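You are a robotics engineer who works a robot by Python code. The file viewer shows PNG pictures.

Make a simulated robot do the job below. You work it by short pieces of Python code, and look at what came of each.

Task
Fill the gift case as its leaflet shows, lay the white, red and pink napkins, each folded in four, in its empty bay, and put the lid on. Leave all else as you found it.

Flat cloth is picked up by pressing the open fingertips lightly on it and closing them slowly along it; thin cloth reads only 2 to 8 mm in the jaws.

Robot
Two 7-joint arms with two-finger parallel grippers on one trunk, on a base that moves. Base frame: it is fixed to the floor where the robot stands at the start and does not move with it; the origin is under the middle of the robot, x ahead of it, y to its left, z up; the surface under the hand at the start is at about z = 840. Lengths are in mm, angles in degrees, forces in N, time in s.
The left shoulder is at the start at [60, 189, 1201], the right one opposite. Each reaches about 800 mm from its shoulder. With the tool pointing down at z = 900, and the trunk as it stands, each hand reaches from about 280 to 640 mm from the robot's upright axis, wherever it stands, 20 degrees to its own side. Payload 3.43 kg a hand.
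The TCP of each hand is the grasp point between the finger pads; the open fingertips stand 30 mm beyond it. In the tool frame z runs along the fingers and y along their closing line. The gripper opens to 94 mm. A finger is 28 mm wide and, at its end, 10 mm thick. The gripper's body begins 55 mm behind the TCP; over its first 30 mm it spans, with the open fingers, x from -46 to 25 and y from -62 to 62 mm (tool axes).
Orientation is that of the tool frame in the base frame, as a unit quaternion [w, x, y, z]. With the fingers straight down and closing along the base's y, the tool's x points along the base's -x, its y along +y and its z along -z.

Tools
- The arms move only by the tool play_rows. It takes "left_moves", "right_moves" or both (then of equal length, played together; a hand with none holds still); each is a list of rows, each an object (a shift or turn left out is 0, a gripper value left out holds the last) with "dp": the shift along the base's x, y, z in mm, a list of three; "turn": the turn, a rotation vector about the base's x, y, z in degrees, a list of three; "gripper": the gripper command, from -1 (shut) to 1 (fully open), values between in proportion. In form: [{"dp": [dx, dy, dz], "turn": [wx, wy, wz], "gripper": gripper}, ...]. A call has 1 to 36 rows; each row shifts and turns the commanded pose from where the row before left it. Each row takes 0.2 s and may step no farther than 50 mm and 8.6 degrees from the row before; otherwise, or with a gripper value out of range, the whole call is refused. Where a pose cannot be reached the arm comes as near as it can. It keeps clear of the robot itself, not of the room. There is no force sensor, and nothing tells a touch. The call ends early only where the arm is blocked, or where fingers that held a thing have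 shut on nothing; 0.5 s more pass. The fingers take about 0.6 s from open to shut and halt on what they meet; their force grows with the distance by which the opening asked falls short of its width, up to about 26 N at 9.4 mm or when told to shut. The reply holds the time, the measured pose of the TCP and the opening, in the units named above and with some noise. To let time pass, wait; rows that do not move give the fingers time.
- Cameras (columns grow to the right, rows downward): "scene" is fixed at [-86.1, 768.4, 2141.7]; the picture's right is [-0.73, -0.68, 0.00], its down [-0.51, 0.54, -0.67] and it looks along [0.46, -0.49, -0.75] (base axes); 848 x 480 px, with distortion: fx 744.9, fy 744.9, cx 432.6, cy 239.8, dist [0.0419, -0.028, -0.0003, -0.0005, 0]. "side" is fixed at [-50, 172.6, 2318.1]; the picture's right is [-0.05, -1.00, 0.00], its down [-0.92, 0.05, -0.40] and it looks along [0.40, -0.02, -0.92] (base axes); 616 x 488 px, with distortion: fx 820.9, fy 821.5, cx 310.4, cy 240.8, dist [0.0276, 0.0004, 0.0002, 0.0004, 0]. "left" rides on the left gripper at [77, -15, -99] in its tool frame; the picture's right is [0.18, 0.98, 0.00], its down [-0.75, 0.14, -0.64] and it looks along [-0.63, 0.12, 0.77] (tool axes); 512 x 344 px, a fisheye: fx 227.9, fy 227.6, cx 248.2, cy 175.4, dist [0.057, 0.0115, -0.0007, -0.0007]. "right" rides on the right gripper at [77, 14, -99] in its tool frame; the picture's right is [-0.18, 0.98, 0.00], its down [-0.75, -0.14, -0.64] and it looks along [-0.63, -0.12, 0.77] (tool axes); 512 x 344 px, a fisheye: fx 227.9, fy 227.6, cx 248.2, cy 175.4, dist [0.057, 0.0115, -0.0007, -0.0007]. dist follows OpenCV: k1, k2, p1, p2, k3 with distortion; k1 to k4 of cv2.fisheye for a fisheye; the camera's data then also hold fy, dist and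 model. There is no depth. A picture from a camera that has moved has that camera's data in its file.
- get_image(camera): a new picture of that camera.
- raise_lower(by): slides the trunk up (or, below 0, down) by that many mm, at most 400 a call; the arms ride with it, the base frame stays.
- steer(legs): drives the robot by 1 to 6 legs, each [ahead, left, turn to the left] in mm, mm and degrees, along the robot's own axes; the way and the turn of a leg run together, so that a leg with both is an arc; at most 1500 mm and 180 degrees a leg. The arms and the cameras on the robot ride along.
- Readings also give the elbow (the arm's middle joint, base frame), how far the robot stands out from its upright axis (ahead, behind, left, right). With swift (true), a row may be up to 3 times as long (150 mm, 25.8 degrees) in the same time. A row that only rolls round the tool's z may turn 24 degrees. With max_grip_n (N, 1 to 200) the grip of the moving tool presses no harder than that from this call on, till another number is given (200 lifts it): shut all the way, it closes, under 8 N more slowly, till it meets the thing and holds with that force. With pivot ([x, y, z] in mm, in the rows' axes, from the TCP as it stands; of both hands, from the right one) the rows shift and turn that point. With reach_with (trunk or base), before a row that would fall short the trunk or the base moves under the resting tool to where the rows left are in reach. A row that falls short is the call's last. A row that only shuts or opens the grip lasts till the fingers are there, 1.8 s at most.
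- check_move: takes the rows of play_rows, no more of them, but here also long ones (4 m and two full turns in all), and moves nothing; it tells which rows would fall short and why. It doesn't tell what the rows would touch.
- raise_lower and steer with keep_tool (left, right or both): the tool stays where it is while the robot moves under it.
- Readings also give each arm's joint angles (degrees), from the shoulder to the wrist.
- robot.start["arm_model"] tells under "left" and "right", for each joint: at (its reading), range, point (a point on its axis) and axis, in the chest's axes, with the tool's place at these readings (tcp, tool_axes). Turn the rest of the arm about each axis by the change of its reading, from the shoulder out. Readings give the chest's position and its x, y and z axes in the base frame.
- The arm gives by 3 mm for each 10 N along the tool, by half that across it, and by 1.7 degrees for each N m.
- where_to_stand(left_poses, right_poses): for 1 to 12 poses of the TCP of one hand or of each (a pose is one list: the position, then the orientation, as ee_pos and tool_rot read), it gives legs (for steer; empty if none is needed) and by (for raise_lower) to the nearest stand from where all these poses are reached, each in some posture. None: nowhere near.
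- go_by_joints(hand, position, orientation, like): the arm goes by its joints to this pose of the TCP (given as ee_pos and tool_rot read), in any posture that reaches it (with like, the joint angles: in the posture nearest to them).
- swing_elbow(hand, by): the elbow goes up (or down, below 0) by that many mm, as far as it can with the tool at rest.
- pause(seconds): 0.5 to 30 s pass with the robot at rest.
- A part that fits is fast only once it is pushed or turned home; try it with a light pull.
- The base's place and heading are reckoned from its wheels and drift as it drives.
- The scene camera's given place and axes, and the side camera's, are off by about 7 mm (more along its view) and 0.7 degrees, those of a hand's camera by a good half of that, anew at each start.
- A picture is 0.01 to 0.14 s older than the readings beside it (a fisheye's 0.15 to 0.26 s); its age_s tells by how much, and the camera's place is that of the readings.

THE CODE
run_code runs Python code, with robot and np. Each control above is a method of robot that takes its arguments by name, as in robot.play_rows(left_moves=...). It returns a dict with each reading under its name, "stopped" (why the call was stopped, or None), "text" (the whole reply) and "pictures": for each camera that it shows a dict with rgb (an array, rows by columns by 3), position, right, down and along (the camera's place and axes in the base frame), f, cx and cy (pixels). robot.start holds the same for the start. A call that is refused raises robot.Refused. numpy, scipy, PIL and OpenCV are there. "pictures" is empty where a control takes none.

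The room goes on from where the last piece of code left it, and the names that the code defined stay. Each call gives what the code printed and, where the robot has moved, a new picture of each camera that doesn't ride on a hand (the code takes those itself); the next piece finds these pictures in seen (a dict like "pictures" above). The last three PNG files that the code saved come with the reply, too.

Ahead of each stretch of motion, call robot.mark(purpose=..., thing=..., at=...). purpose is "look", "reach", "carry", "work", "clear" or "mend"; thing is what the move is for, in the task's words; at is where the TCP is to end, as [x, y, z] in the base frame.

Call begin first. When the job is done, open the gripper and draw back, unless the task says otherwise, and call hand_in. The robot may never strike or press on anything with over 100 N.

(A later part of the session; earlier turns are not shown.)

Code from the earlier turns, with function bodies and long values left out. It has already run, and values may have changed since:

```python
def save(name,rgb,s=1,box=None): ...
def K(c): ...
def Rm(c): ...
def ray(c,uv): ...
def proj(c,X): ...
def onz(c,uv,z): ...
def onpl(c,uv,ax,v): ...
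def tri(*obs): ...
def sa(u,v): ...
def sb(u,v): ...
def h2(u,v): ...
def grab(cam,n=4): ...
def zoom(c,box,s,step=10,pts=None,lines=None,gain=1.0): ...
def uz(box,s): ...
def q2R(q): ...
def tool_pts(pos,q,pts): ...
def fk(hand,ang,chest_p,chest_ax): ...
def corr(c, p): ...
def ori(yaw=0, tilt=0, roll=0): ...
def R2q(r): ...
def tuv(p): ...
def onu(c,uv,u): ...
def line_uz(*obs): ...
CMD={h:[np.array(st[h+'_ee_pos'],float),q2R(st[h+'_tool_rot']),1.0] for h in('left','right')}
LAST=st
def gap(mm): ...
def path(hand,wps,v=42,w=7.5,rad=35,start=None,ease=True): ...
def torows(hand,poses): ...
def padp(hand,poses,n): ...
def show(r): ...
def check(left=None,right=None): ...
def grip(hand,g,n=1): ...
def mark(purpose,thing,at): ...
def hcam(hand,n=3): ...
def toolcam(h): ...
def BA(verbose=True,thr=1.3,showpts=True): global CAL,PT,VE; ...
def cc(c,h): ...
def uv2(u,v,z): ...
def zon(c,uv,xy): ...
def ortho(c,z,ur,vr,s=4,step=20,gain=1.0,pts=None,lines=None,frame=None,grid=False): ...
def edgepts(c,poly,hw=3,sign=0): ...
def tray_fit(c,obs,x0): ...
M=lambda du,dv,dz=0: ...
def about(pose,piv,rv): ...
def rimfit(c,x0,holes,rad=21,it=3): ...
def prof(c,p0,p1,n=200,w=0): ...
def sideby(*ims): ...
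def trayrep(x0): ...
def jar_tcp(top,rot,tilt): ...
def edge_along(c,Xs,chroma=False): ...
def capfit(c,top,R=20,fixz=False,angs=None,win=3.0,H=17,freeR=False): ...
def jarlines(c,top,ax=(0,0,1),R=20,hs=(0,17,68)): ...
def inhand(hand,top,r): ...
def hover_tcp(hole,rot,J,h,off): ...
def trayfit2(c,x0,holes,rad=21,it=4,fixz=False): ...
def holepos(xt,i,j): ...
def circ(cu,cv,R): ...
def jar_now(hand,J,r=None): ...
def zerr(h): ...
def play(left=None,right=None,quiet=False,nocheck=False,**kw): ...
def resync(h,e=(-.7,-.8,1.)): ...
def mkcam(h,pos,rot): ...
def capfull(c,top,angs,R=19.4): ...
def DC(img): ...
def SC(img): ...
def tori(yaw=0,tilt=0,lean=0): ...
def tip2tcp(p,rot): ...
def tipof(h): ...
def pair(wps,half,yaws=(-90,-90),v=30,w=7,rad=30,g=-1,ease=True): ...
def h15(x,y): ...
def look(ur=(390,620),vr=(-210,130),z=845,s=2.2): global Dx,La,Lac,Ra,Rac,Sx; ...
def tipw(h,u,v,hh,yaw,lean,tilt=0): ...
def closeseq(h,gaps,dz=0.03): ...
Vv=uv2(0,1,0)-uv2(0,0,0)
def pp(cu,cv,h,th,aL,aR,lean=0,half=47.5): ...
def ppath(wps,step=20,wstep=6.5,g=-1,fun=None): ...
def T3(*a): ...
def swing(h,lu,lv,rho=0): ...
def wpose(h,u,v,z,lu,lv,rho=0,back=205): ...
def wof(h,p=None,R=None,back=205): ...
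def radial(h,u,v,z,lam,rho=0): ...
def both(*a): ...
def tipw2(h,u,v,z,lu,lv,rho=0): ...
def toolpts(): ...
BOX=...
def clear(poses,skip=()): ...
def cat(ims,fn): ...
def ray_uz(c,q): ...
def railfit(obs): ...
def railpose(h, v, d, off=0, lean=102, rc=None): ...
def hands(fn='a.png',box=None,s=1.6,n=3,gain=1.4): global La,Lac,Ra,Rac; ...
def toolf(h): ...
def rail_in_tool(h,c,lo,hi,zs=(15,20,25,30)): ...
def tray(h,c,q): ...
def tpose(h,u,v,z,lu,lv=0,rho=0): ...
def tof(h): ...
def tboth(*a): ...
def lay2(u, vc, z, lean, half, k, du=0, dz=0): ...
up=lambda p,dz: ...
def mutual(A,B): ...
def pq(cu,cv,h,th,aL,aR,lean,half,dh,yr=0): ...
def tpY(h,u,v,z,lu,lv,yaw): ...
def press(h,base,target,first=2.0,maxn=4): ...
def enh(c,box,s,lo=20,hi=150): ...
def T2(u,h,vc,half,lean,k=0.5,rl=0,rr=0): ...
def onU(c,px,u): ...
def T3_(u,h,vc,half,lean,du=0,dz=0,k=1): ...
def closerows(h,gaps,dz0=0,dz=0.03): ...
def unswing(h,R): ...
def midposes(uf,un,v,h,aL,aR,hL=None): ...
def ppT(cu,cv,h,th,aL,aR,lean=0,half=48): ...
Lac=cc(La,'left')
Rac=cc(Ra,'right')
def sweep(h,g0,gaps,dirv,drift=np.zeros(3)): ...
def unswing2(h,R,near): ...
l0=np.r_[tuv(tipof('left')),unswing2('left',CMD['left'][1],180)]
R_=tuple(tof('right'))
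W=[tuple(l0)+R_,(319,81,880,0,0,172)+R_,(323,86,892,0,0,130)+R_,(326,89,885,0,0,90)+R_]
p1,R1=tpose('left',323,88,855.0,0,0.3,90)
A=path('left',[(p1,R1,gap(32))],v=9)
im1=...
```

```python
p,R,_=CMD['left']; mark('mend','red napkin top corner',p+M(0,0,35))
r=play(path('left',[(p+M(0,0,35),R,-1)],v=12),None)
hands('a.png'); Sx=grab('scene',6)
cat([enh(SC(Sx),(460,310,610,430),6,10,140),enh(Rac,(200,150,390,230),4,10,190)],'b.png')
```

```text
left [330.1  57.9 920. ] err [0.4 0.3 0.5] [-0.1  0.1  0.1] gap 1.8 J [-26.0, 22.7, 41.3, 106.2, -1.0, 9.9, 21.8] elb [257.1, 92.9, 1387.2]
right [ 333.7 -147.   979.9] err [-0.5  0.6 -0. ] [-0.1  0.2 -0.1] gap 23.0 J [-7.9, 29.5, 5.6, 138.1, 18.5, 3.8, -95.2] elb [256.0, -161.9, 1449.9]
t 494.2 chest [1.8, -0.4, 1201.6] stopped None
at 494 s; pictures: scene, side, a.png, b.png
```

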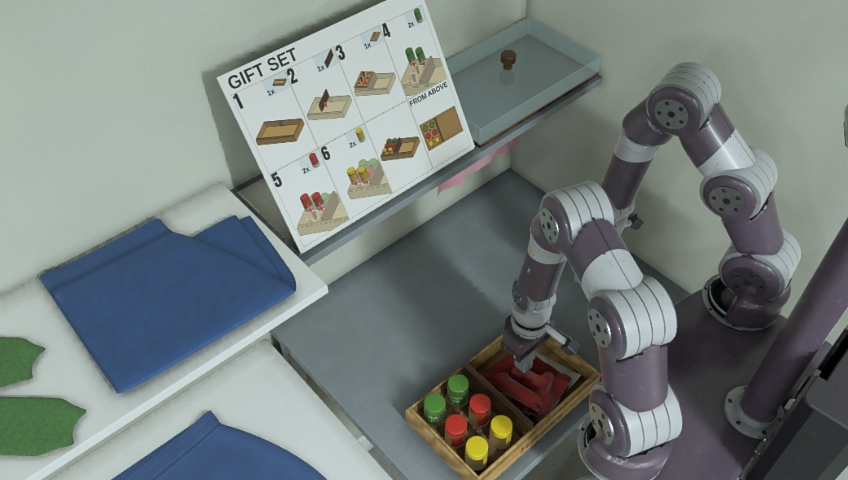

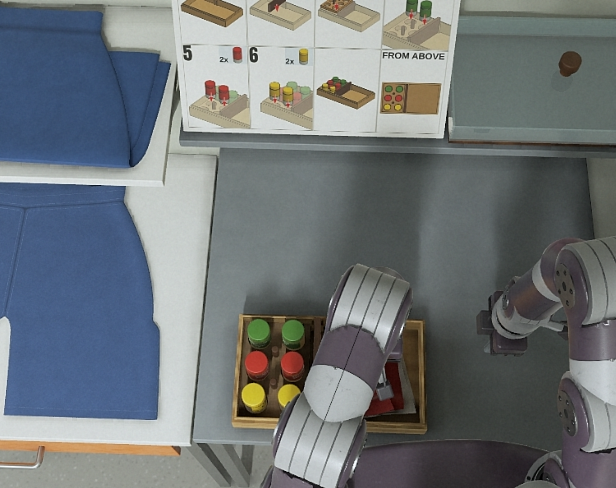

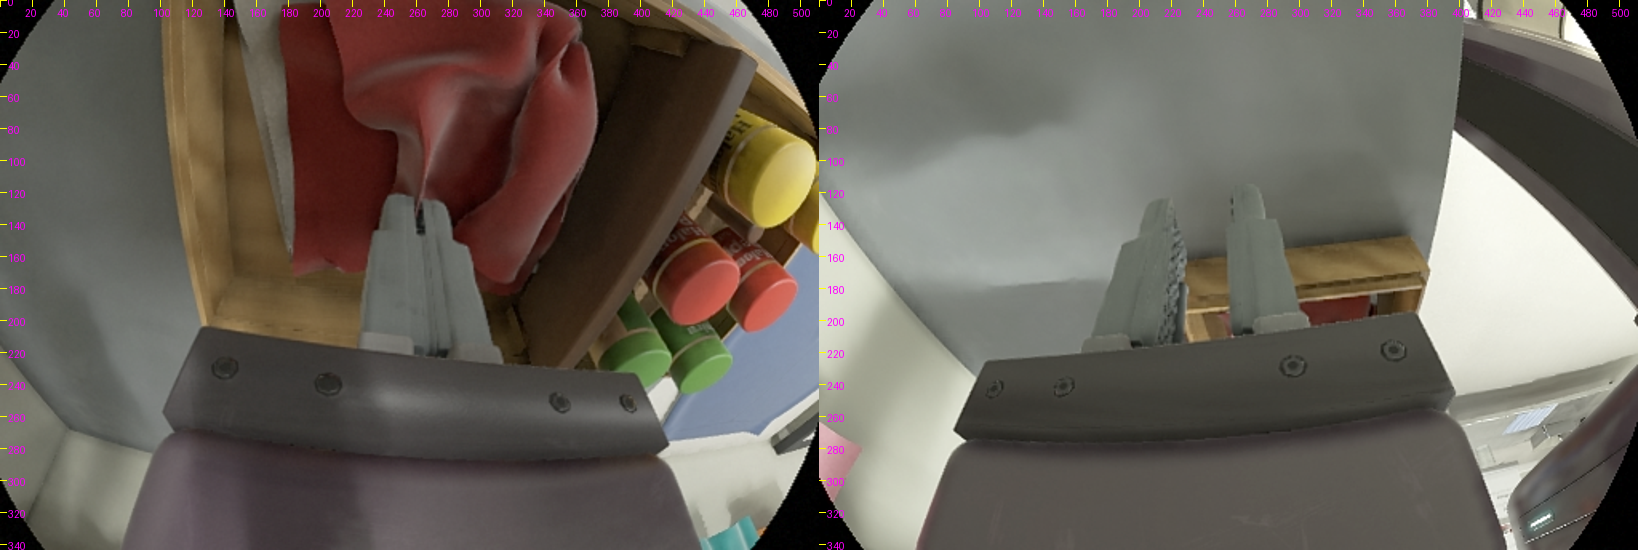

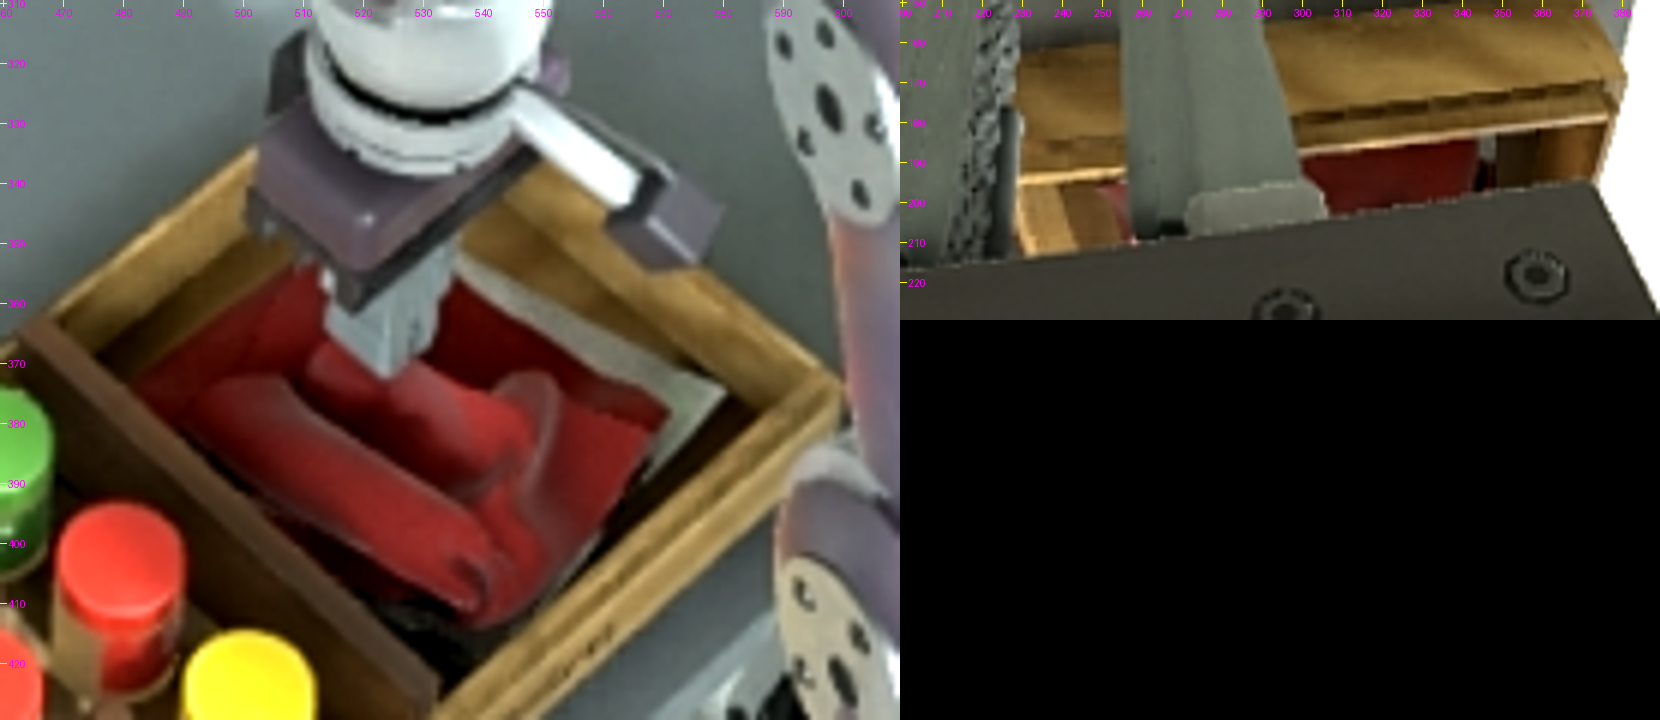

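```python
l0=tof('left'); r0=tof('right'); print(l0,r0)
W=[tuple(l0)+tuple(r0),(322,115,930,1,0,65, 348,-85,948,2,1,0),(320,160,965,2,0,25, 346,-10,935,1,1,0),(318,185,975,3,0,0, 345,62,915,0,1,0)]
A,B=ppath(W,step=22,wstep=7.5,fun=tboth); B=[(b[0],b[1],gap(32)) for b in B]
print(len(A),check(A,B)[:200]); print(mutual(A,B),clear(A)['jars'])
mark('mend','red napkin',A[-1][0])
r=play(A,B,max_grip_n=25)
hands('a.png'); Sx=grab('scene',6)
cat([enh(SC(Sx),(450,290,610,430),5,10,140),ortho(Rac,866,(210,410),(-10,190),3.5,10,gain=1.6)],'b.png')
```

```text
[323.   88.  889.5   0.    0.3  90. ] [ 348. -115.  950.    3.    2.    0.]
15 every row is in reach
[99, 102, 92, 84, 79, 77, 76, 71, 65, 60, 56, 53, 49, 43, 38] (36, 5)
left [ 332.6  154.  1005.3] err [ 0.4 -1.   0.3] [0.5 0.1 0.2] gap 1.8 J [-7.8, 6.0, 34.7, 121.2, -2.1, 15.1, -85.2] elb [204.9, 169.0, 1456.9]
right [349.8  29.4 945. ] err [0.6 0.1 0. ] [-0.   0.2 -0.1] gap 32.0 J [-36.5, 46.0, -1.5, 119.3, 3.2, 15.6, -51.1] elb [260.9, -40.0, 1401.1]
t 498.4 chest [1.6, 0.8, 1201.7] stopped None
at 498 s; pictures: scene, side, a.png, b.png
```

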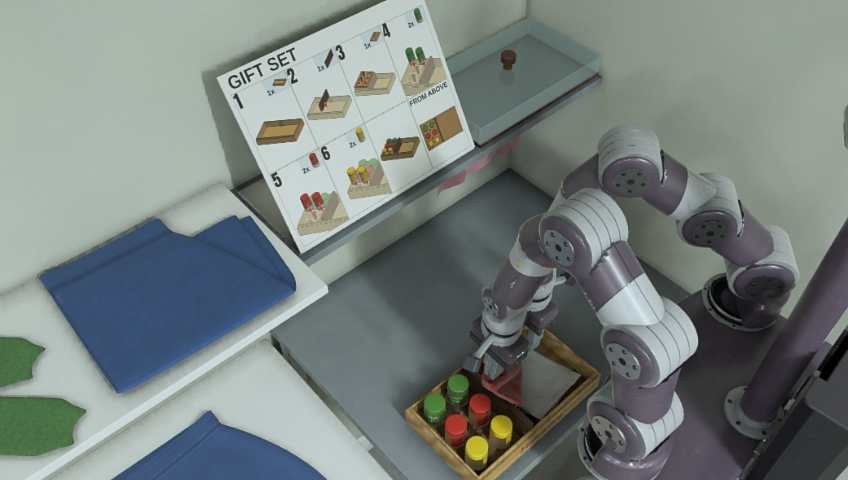

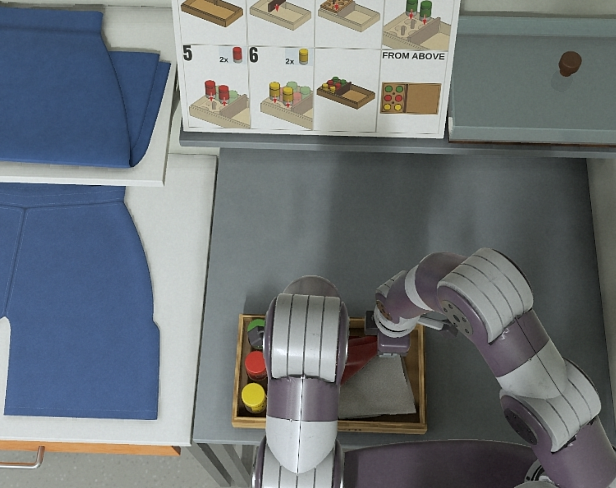

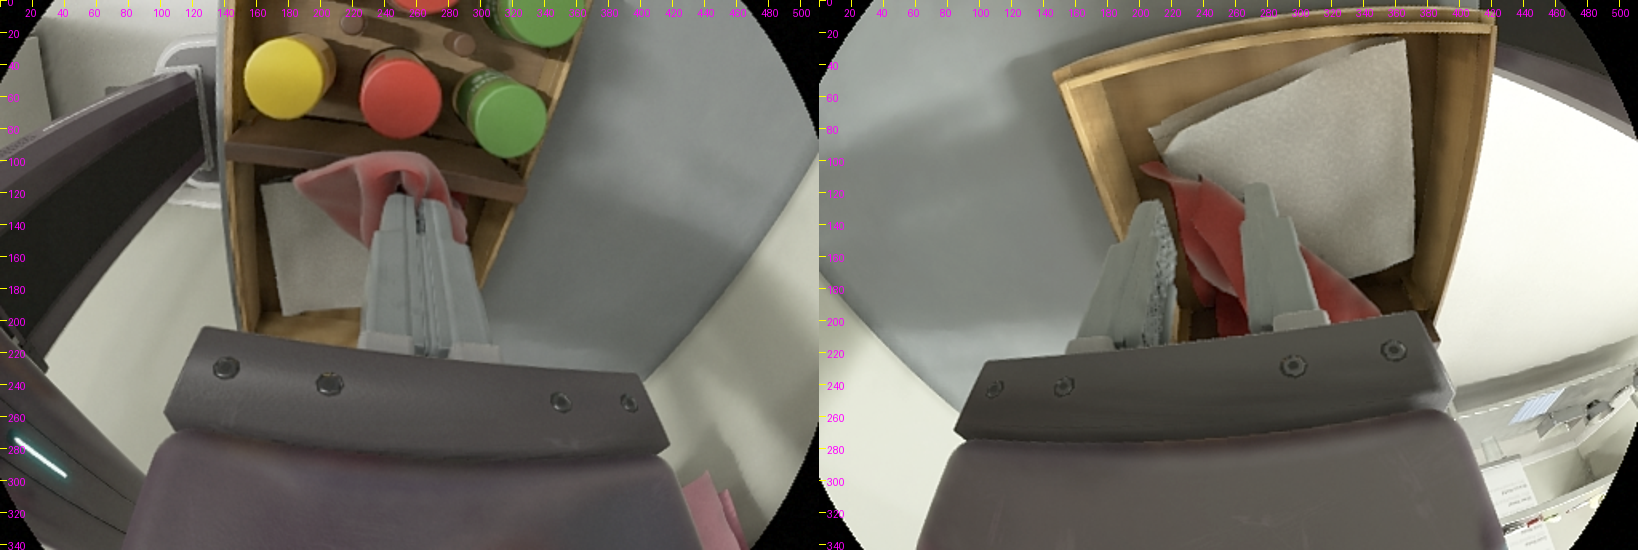

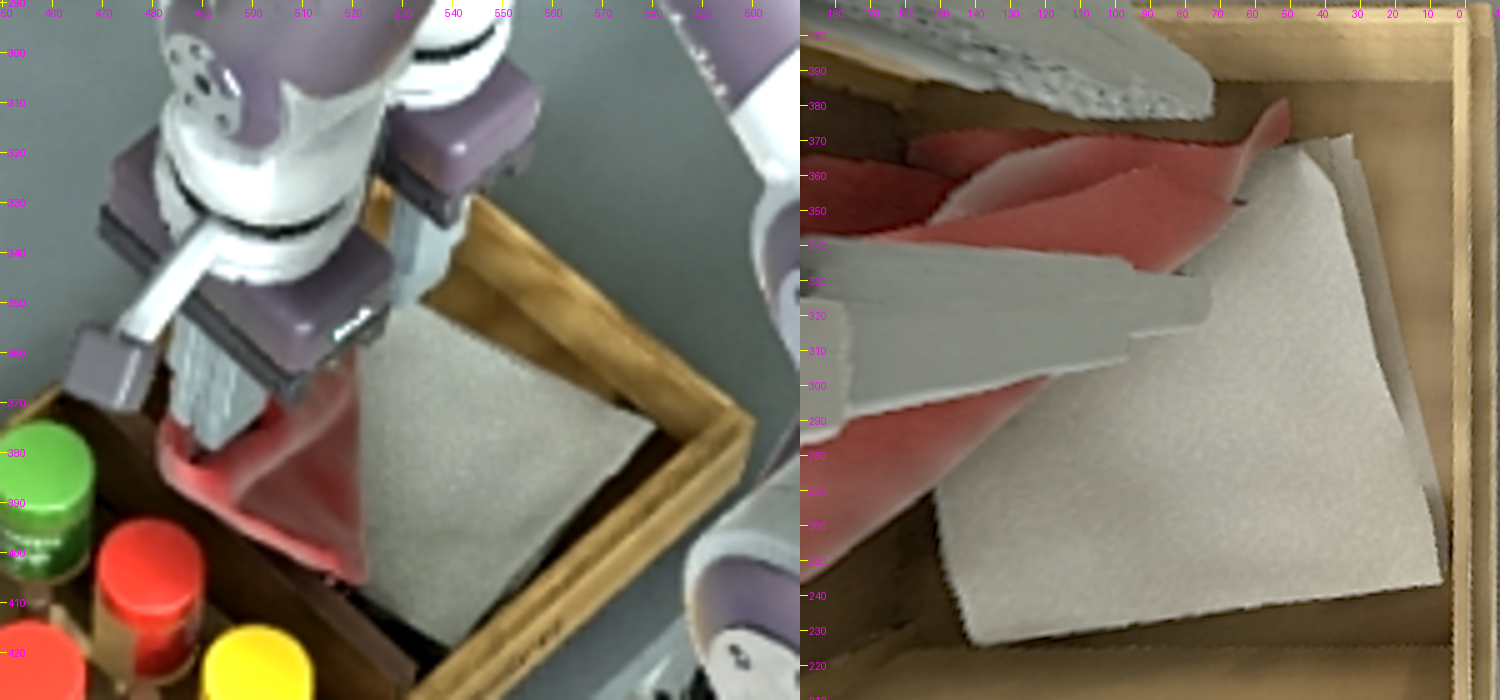

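```python
print(tof('left'),tof('right'))
```

```text
[318. 185. 975.   3.  -0.  -0.] [345.  62. 915.   0.   1.  -0.]
at 498 s; pictures: none, as the robot has not moved
```

```python
print(BOX)
S=SC(grab('scene',4)) if callable(SC) else None
```

```text
{'shelf': ((548, 776), (-345, 400), (1228, 1243)), 'leaflet': ((548, 776), (-5, 395), (1243, 1560)), 'wshelf': ((465, 800), (400, 900), (1245, 1275)), 'wall': ((-200, 800), (-900, -341), (0, 3000)), 'case': ((207, 407), (-10, 328), (840, 893)), 'jars': ((225, 390), (178, 310), (840, 916)), 'table': ((180, 776), (-345, 395), (700, 840))}
at 498 s; pictures: none, as the robot has not moved
```

```python
S=SC(grab('scene',4)); D=DC(grab('side',4))
cat([zoom(S,(250,80,650,400),2.2,20,gain=1.3),zoom(D,(150,120,520,420),2.3,20,gain=1.3)],'b.png')
hands('a.png')
```

```text
at 498 s; pictures: b.png, a.png
```

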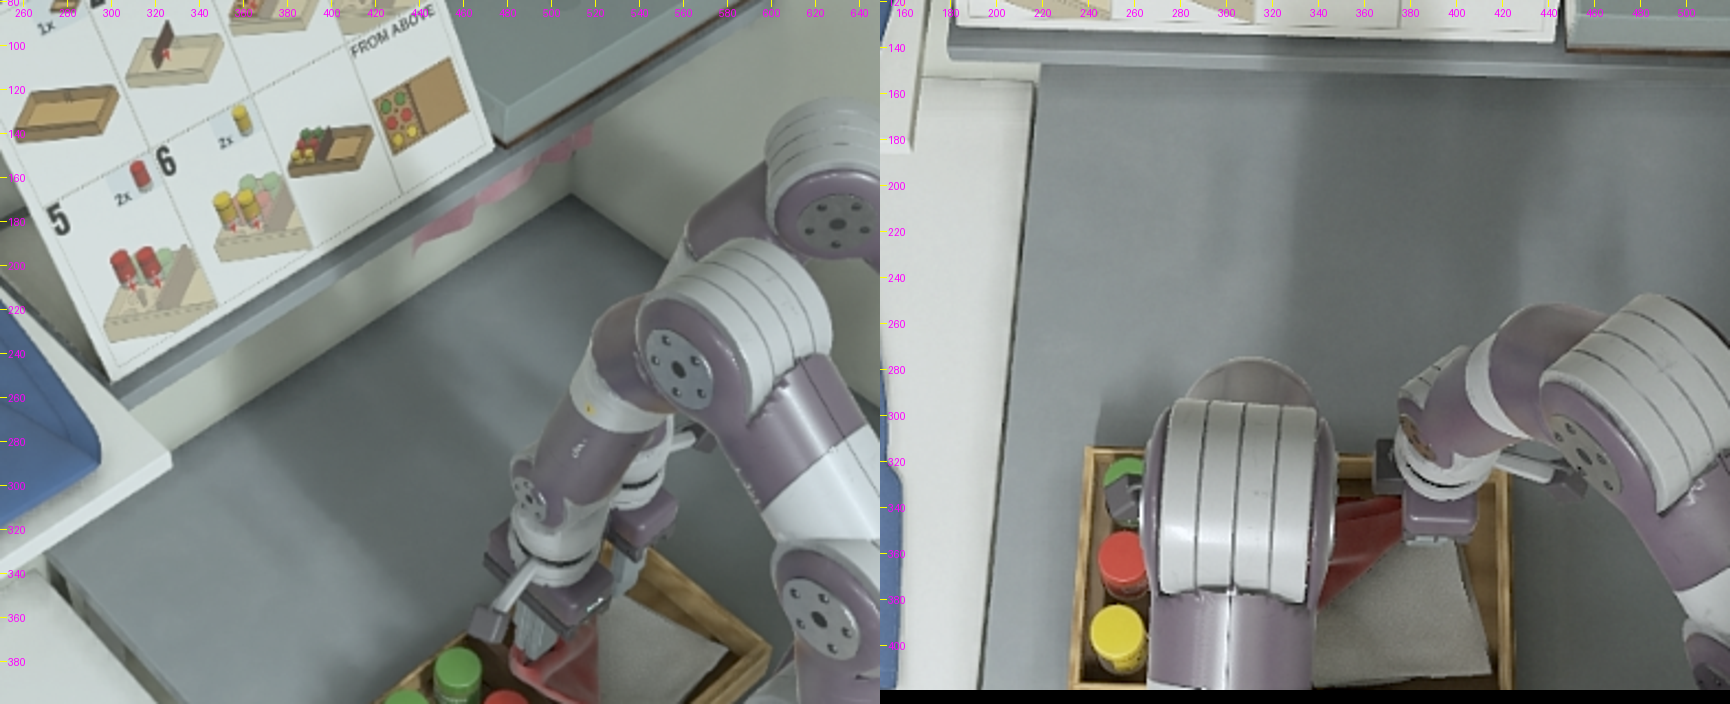

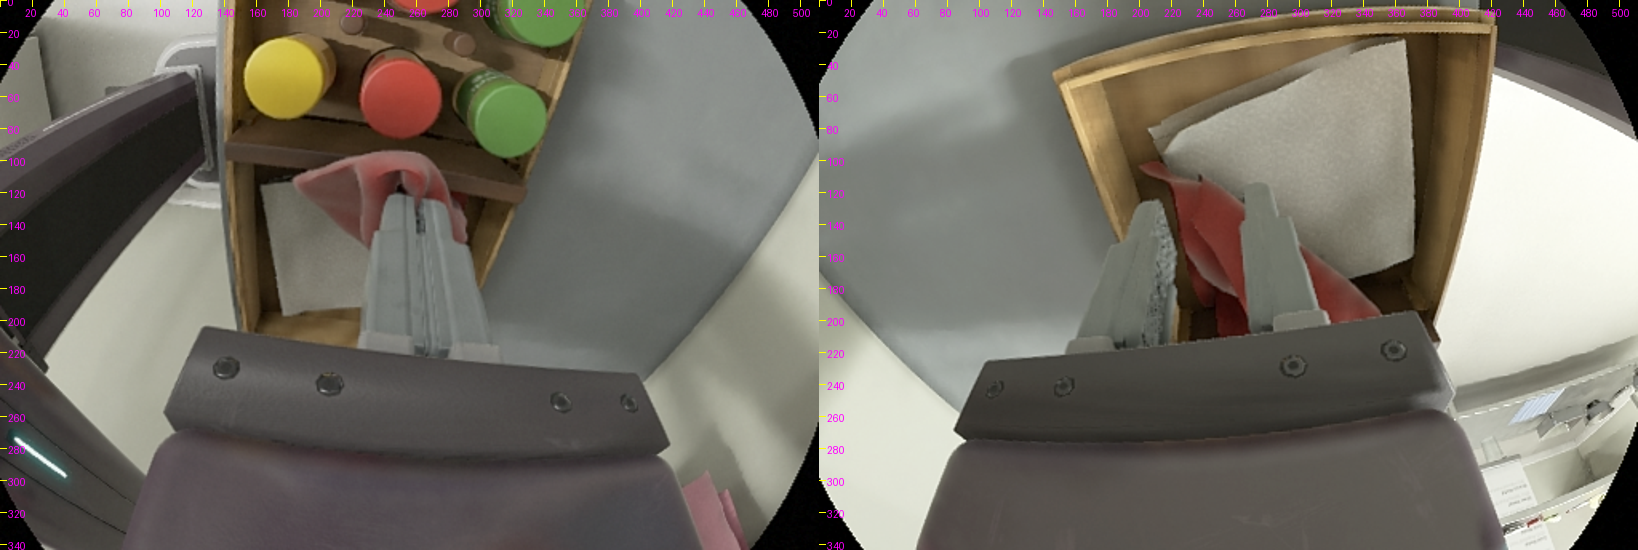

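```python
w0=tuple(tof('left'))+tuple(tof('right'))
wps=[w0,
 (322,178,1005,4,0,0, 350,15,950,0,1,0),
 (345,150,1085,8,0,0, 400,-80,985,2,0,0),
 (372,130,1175,16,-2,0, 440,-120,1000,4,0,0)]
A,B=ppath(wps,step=24,fun=tboth)
B=[(p,R,gap(32)) for p,R,g in B]
print(len(A),check(A,B)); print(mutual(A,B)); print(clear(A),clear(B))
```

```text
14 every row is in reach
[43, 56, 70, 82, 95, 108, 119, 129, 137, 144, 151, 156, 159, 160]
{'shelf': (142, 12), 'leaflet': (140, 13), 'wshelf': (188, 6), 'wall': (428, 13), 'case': (84, 0), 'jars': (61, 0), 'table': (137, 0)} {'shelf': (76, 13), 'leaflet': (123, 13), 'wshelf': (325, 0), 'wall': (126, 13), 'case': (27, 0), 'jars': (108, 0), 'table': (80, 0)}
at 498 s; pictures: scene, side
```

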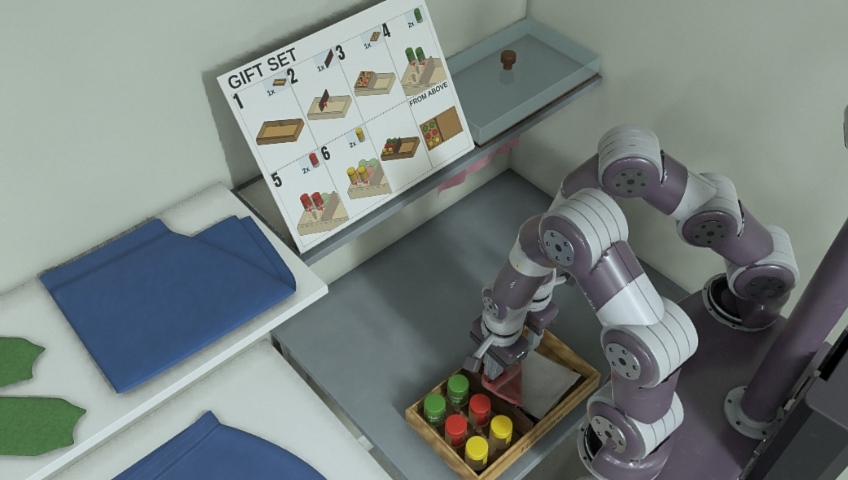

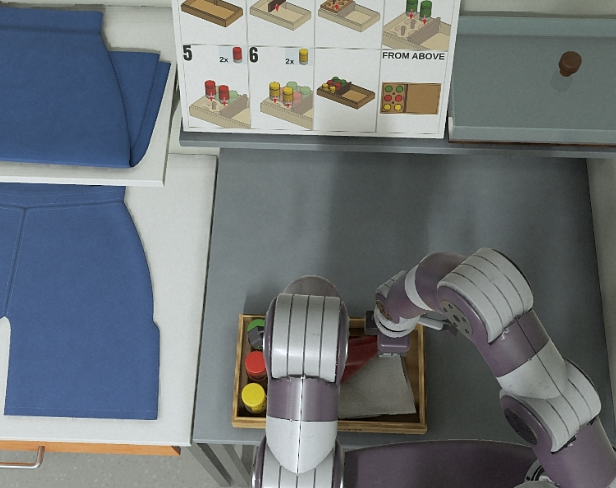

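```python
mark('mend','red napkin',A[-1][0])
r=play(A,B,max_grip_n=25)
S=SC(grab('scene',4)); D=DC(grab('side',4))
cat([zoom(S,(350,160,700,480),2.2,20,gain=1.3),zoom(D,(180,170,520,470),2.3,20,gain=1.3)],'b.png')
hands('a.png')
```

```text
left [ 373.9   96.5 1203.9] err [-0.4 -0.4  0.1] [-0.   0.1 -0. ] gap 1.8 J [-17.3, -6.8, 9.1, 120.0, -1.9, 41.8, -76.8] elb [81.1, 181.9, 1517.0]
right [ 423.9 -159.8 1030.2] err [-1.1  0.1  0.3] [-0.1  0.2  0.1] gap 32.0 J [-5.0, 31.1, -0.8, 121.5, -2.0, 24.4, -78.0] elb [251.0, -171.9, 1457.1]
t 502.4 chest [1.4, 0.2, 1201.6] stopped None
at 503 s; pictures: scene, side, b.png, a.png
```

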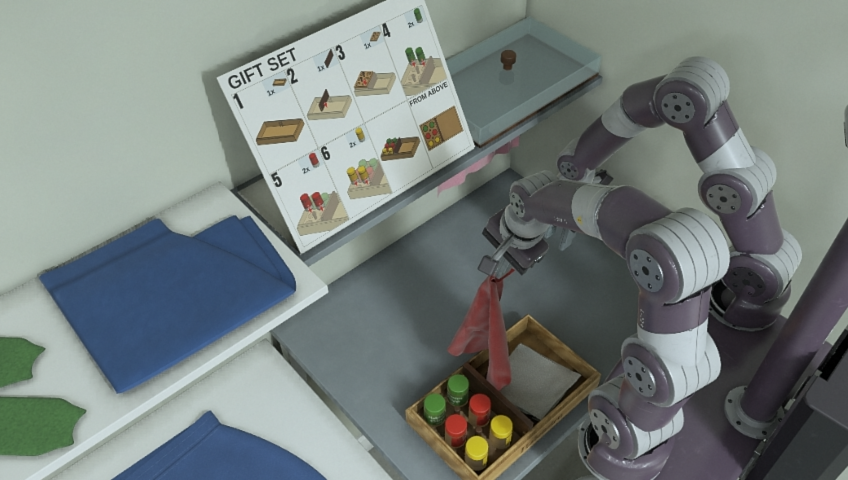

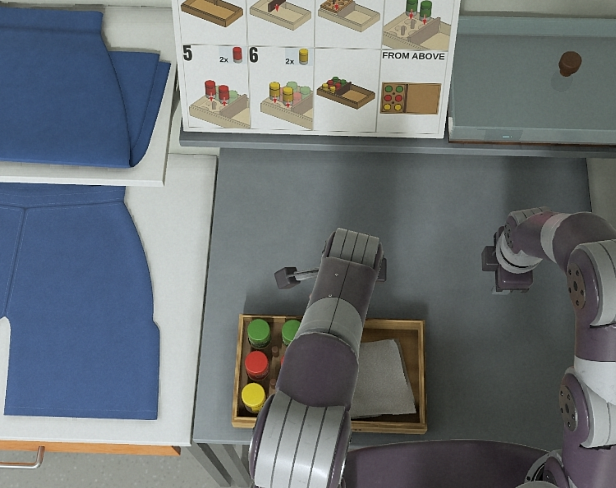

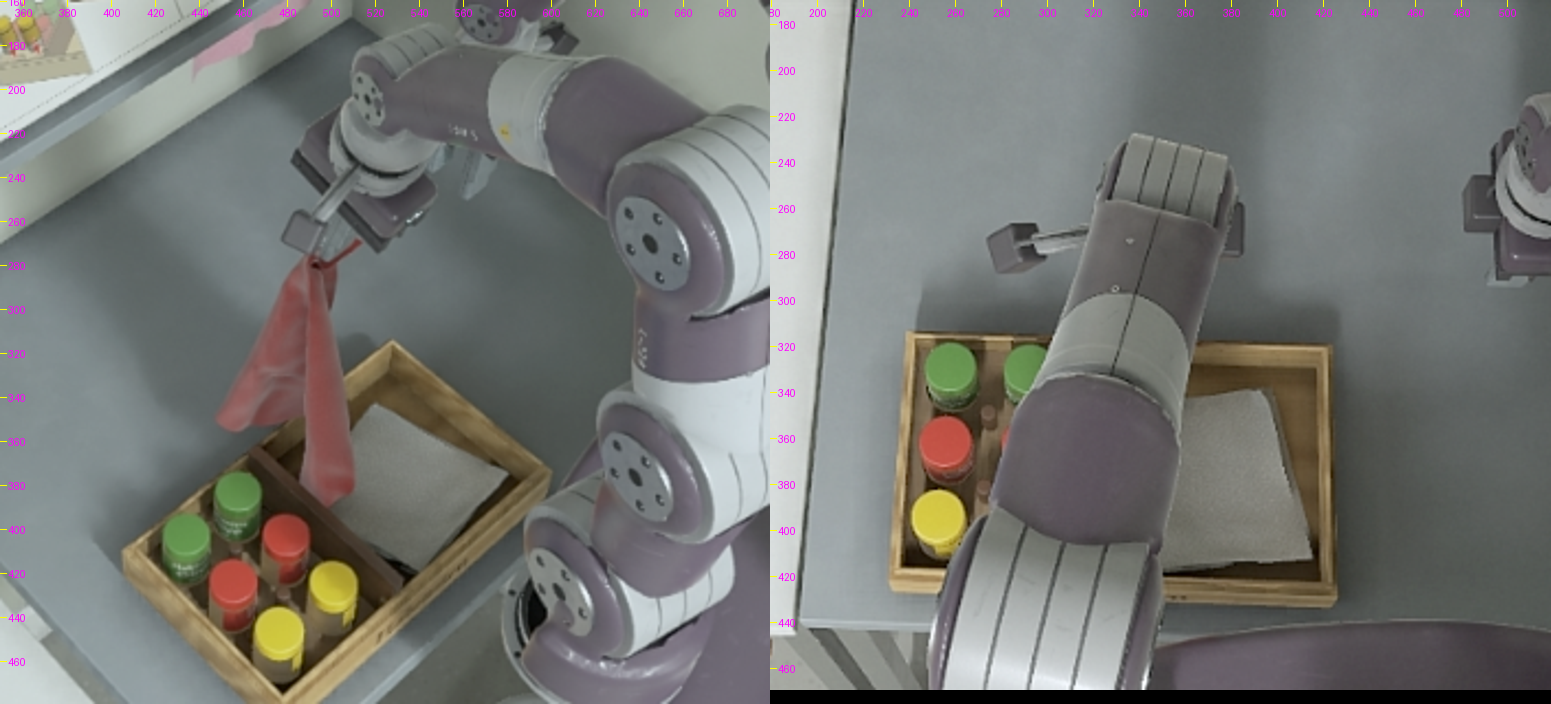

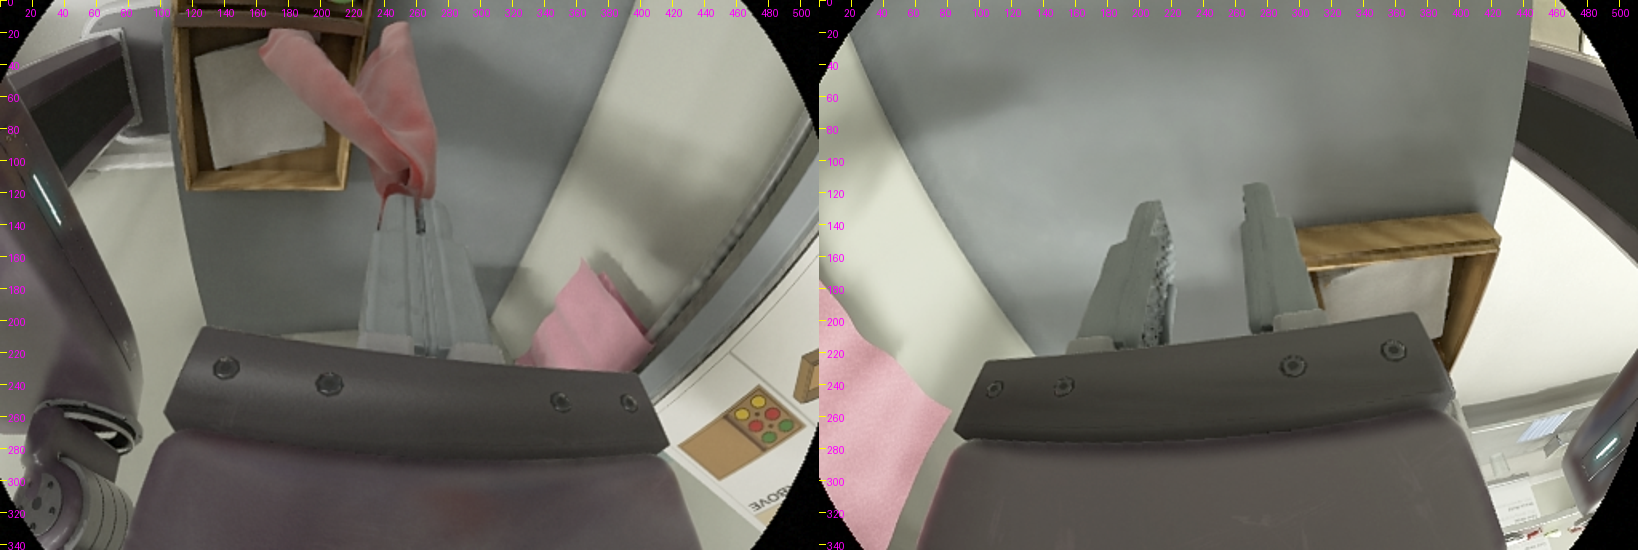

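```python
S=SC(grab('scene',8))
cat([zoom(S,(435,245,535,400),6,10,gain=1.3),zoom(Lac,(150,0,300,160),5.8,10,gain=1.1)],'b.png')
for a,b in [((449,350),(248,14)),((498,388),(168,22))]:
    X,e=tri((S,a),(Lac,b)); print(tuv(X),e)
```

```text
[423.4 193.8 931.2] [2.2 2.2]
[310.2 169.1 905.9] [3.9 3.9]
at 503 s; pictures: b.png
```

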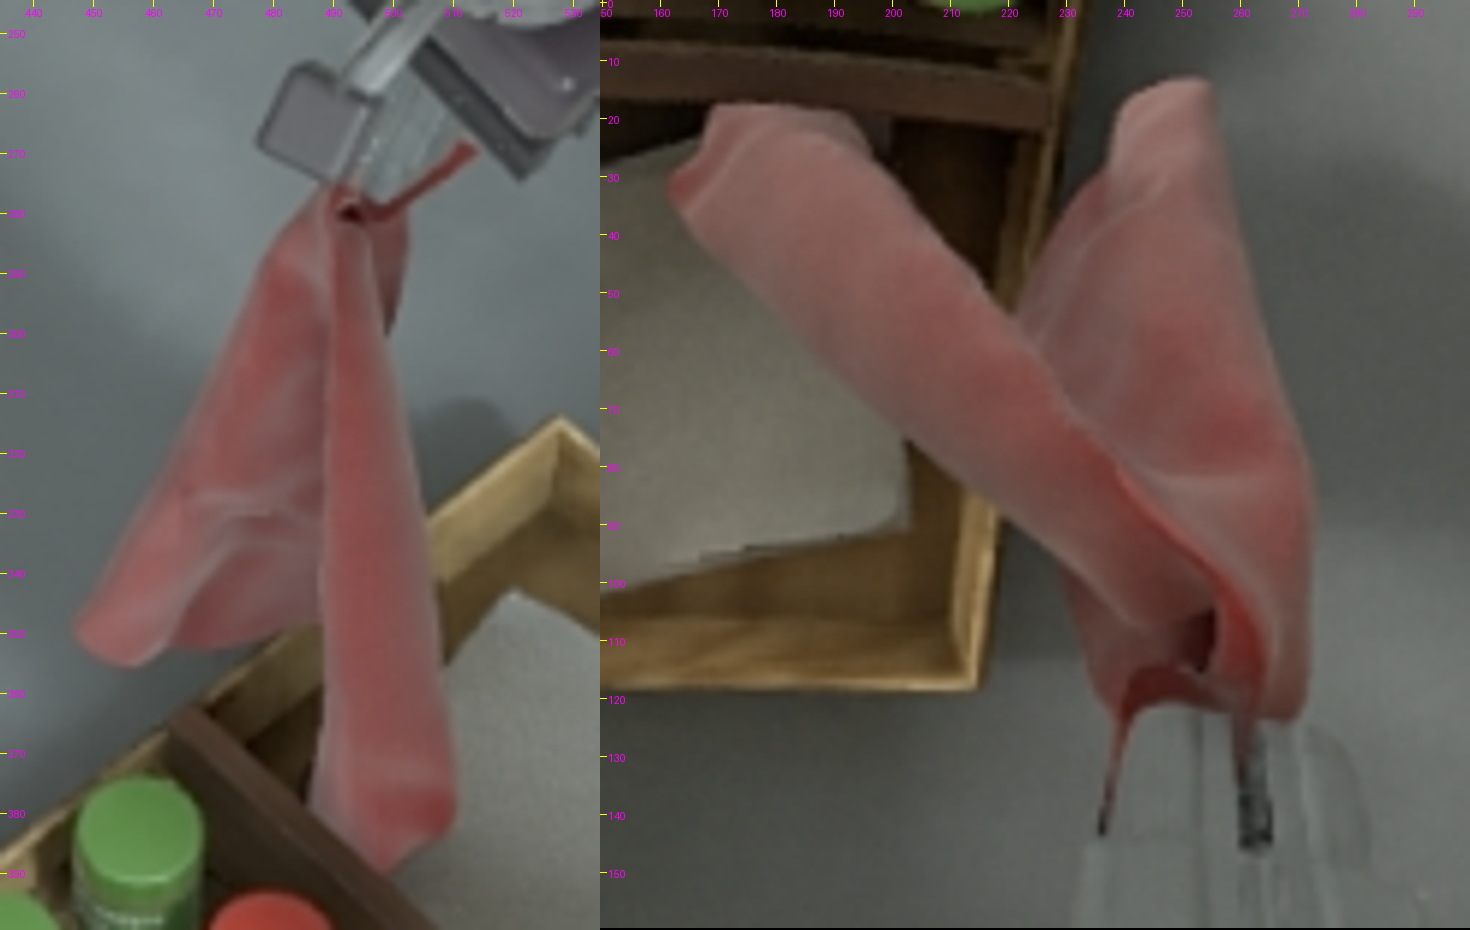

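```python
w0=tuple(tof('left'))+tuple(tof('right'))
wps=[w0, tuple(tof('left'))+(415,-25,1025,0,50,0)]
A,B=ppath(wps,step=24,fun=tboth)
B=[(p,R,gap(32)) for p,R,g in B]
print(len(A),check(None,B)); print(mutual(A,B)); print(clear(B))
```

```text
10 every row is in reach
[165, 179, 191, 196, 193, 191, 189, 187, 185, 185]
{'shelf': (76, 0), 'leaflet': (127, 0), 'wshelf': (467, 9), 'wall': (74, 9), 'case': (124, 9), 'jars': (228, 9), 'table': (159, 0)}
at 503 s; pictures: scene, side
```

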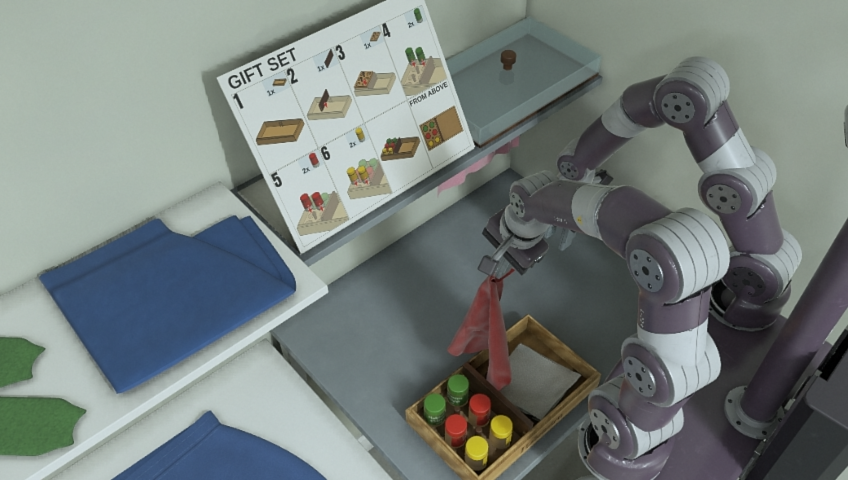

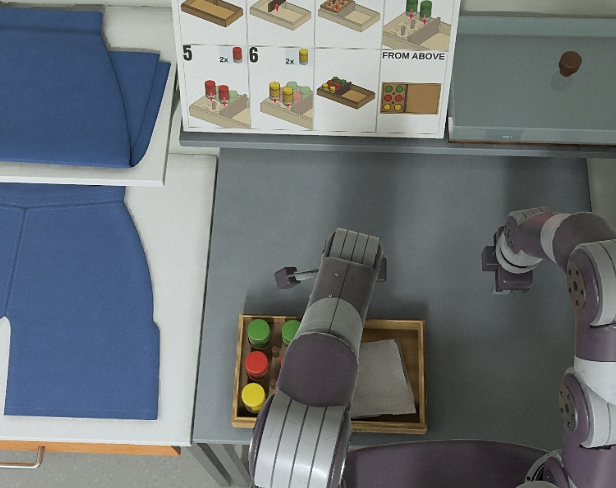

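```python
mark('look','red napkin',B[-1][0])
r=play(None,B)
print(tuv(np.array(r['right_elbow'])) if 'right_elbow' in r else [k for k in r if 'elb' in k])
hands('a.png')
zoom(Rac,(130,0,400,230),4,10,gain=1.2).save('b.png')
```

```text
left [ 373.8   96.2 1204. ] err [-0.5 -0.7  0.2] [-0.   0.1 -0. ] gap 1.8 J [-17.3, -6.9, 9.1, 120.0, -1.9, 41.8, -76.8] elb [81.1, 181.9, 1517.0]
right [ 408.4  -86.  1045. ] err [-0.4  0.1  0.7] [ 0.1 -0.1  0.2] gap 32.0 J [9.2, 33.2, 10.9, 118.4, 72.4, 53.5, -158.3] elb [279.1, -224.0, 1425.0]
t 505.6 chest [1.5, -0.1, 1201.6] stopped None
[ 298.6 -197.3 1425. ]
at 506 s; pictures: scene, side, a.png, b.png
```

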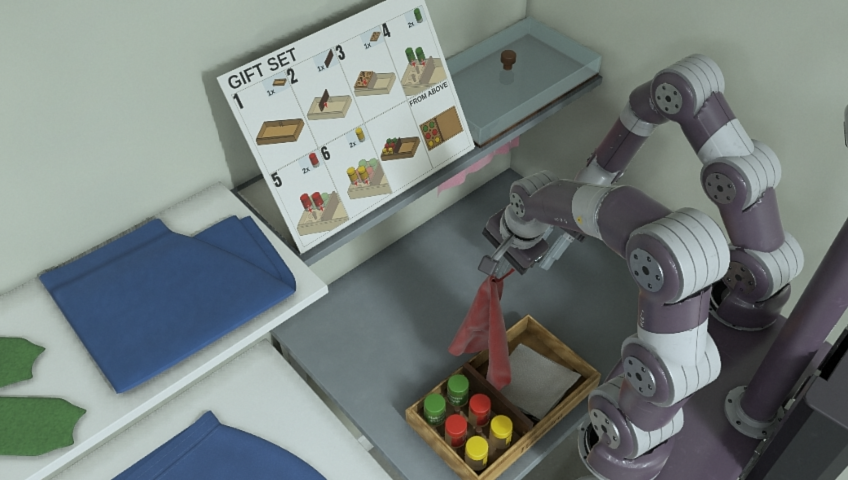

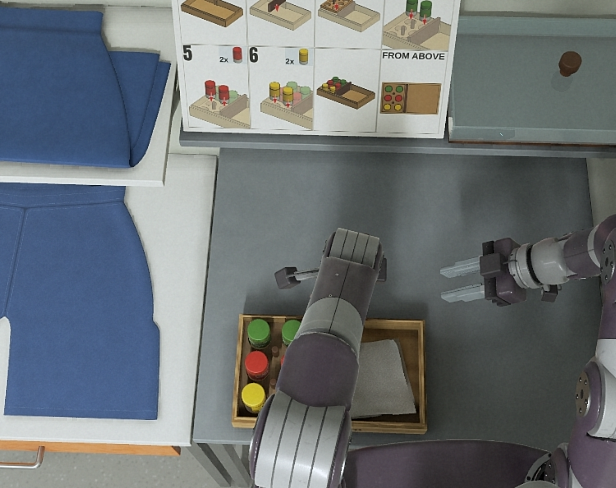

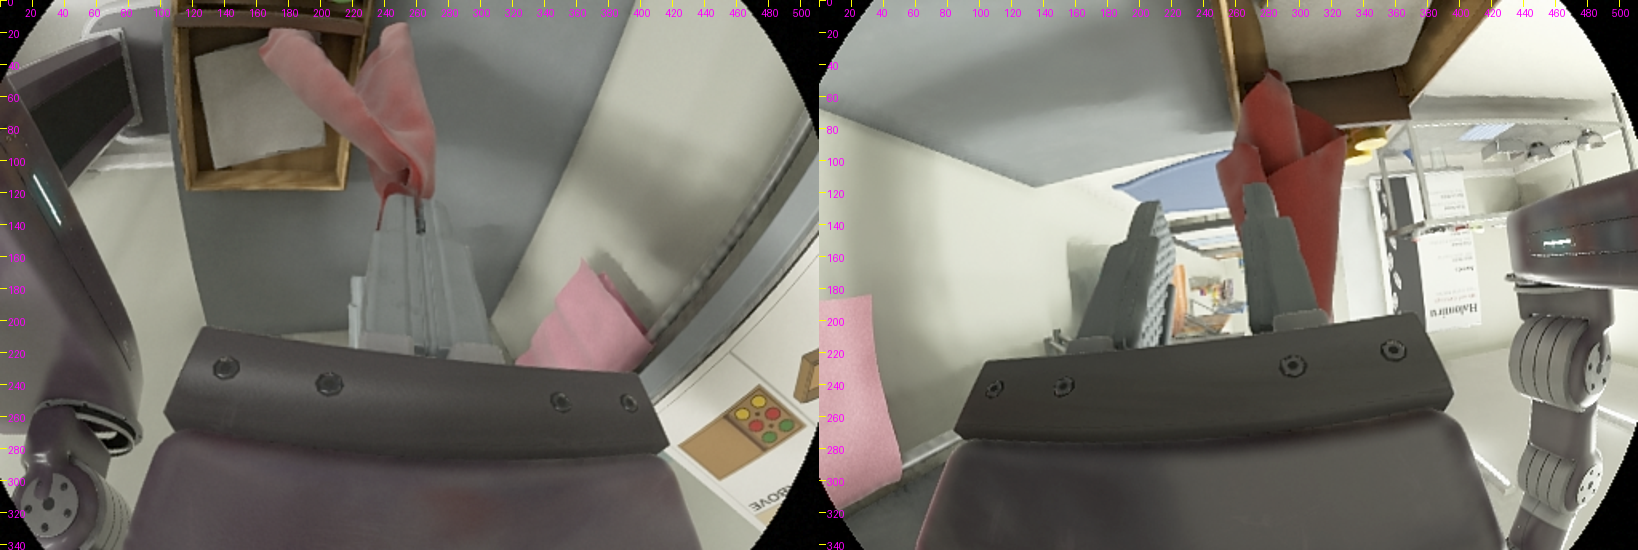

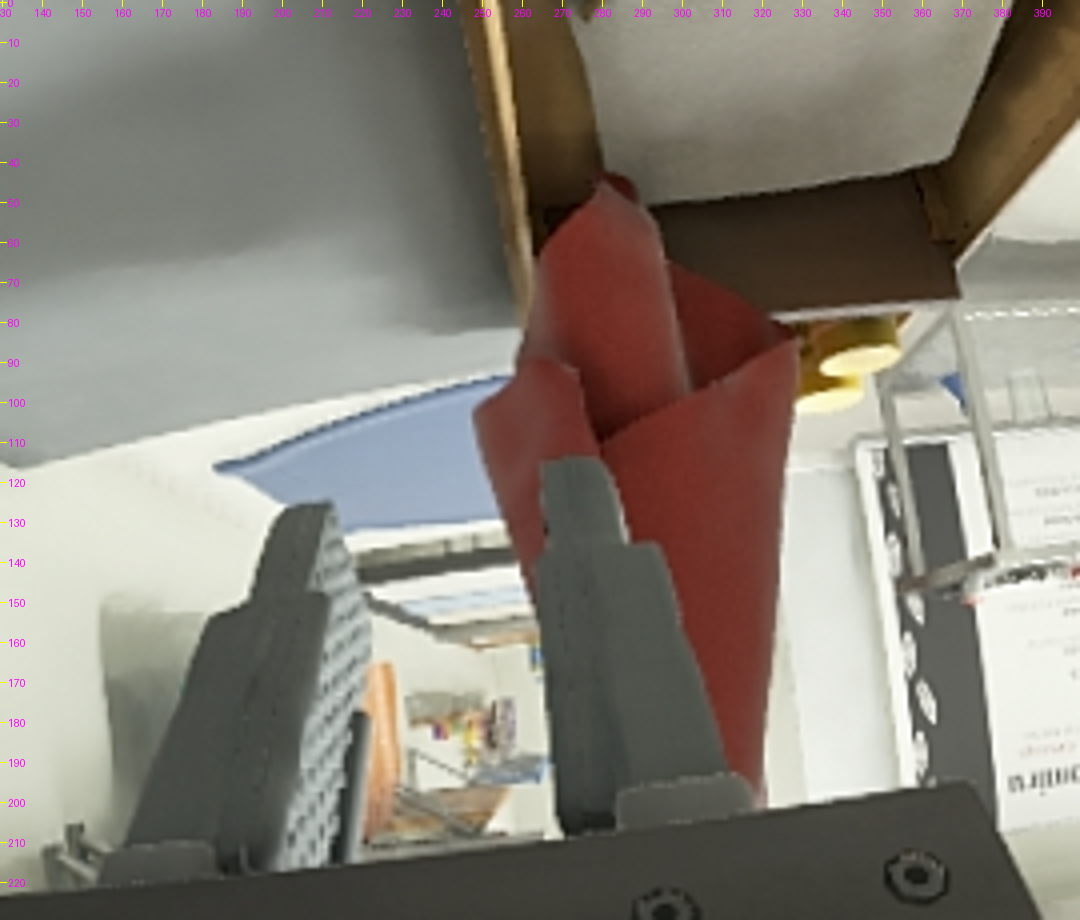

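```python
Rac=cc(grab('right',10),'right')
a=Rac['rgb'].astype(float)
g=a[...,0]; g=np.clip((g-55)/(150-55),0,1)*255
im=zoom(np.dstack([g]*3).astype('uint8'),(235,30,345,210),5.5,10)
im2=zoom(Rac,(235,30,345,210),5.5,10,gain=1.3)
cat([im,im2],'b.png')
for px in [(281,45),(279,110),(270,91),(328,85),(248,102)]:
    o,d=ray(Rac,px); print(px,[np.round(tuv(o+d*((v-o@Vv)/(d@Vv)))) for v in (90,130,170)])
```

```text
(281, 45) [array([366.,  90., 895.]), array([361., 130., 871.]), array([356., 170., 848.])]
(279, 110) [array([383.,  90., 979.]), array([380., 130., 969.]), array([378., 170., 958.])]
(270, 91) [array([390.,  90., 954.]), array([388., 130., 940.]), array([387., 170., 925.])]
(328, 85) [array([319.,  90., 956.]), array([307., 130., 942.]), array([295., 170., 928.])]
(248, 102) [array([417.,  90., 964.]), array([420., 130., 951.]), array([423., 170., 937.])]
at 506 s; pictures: b.png
```

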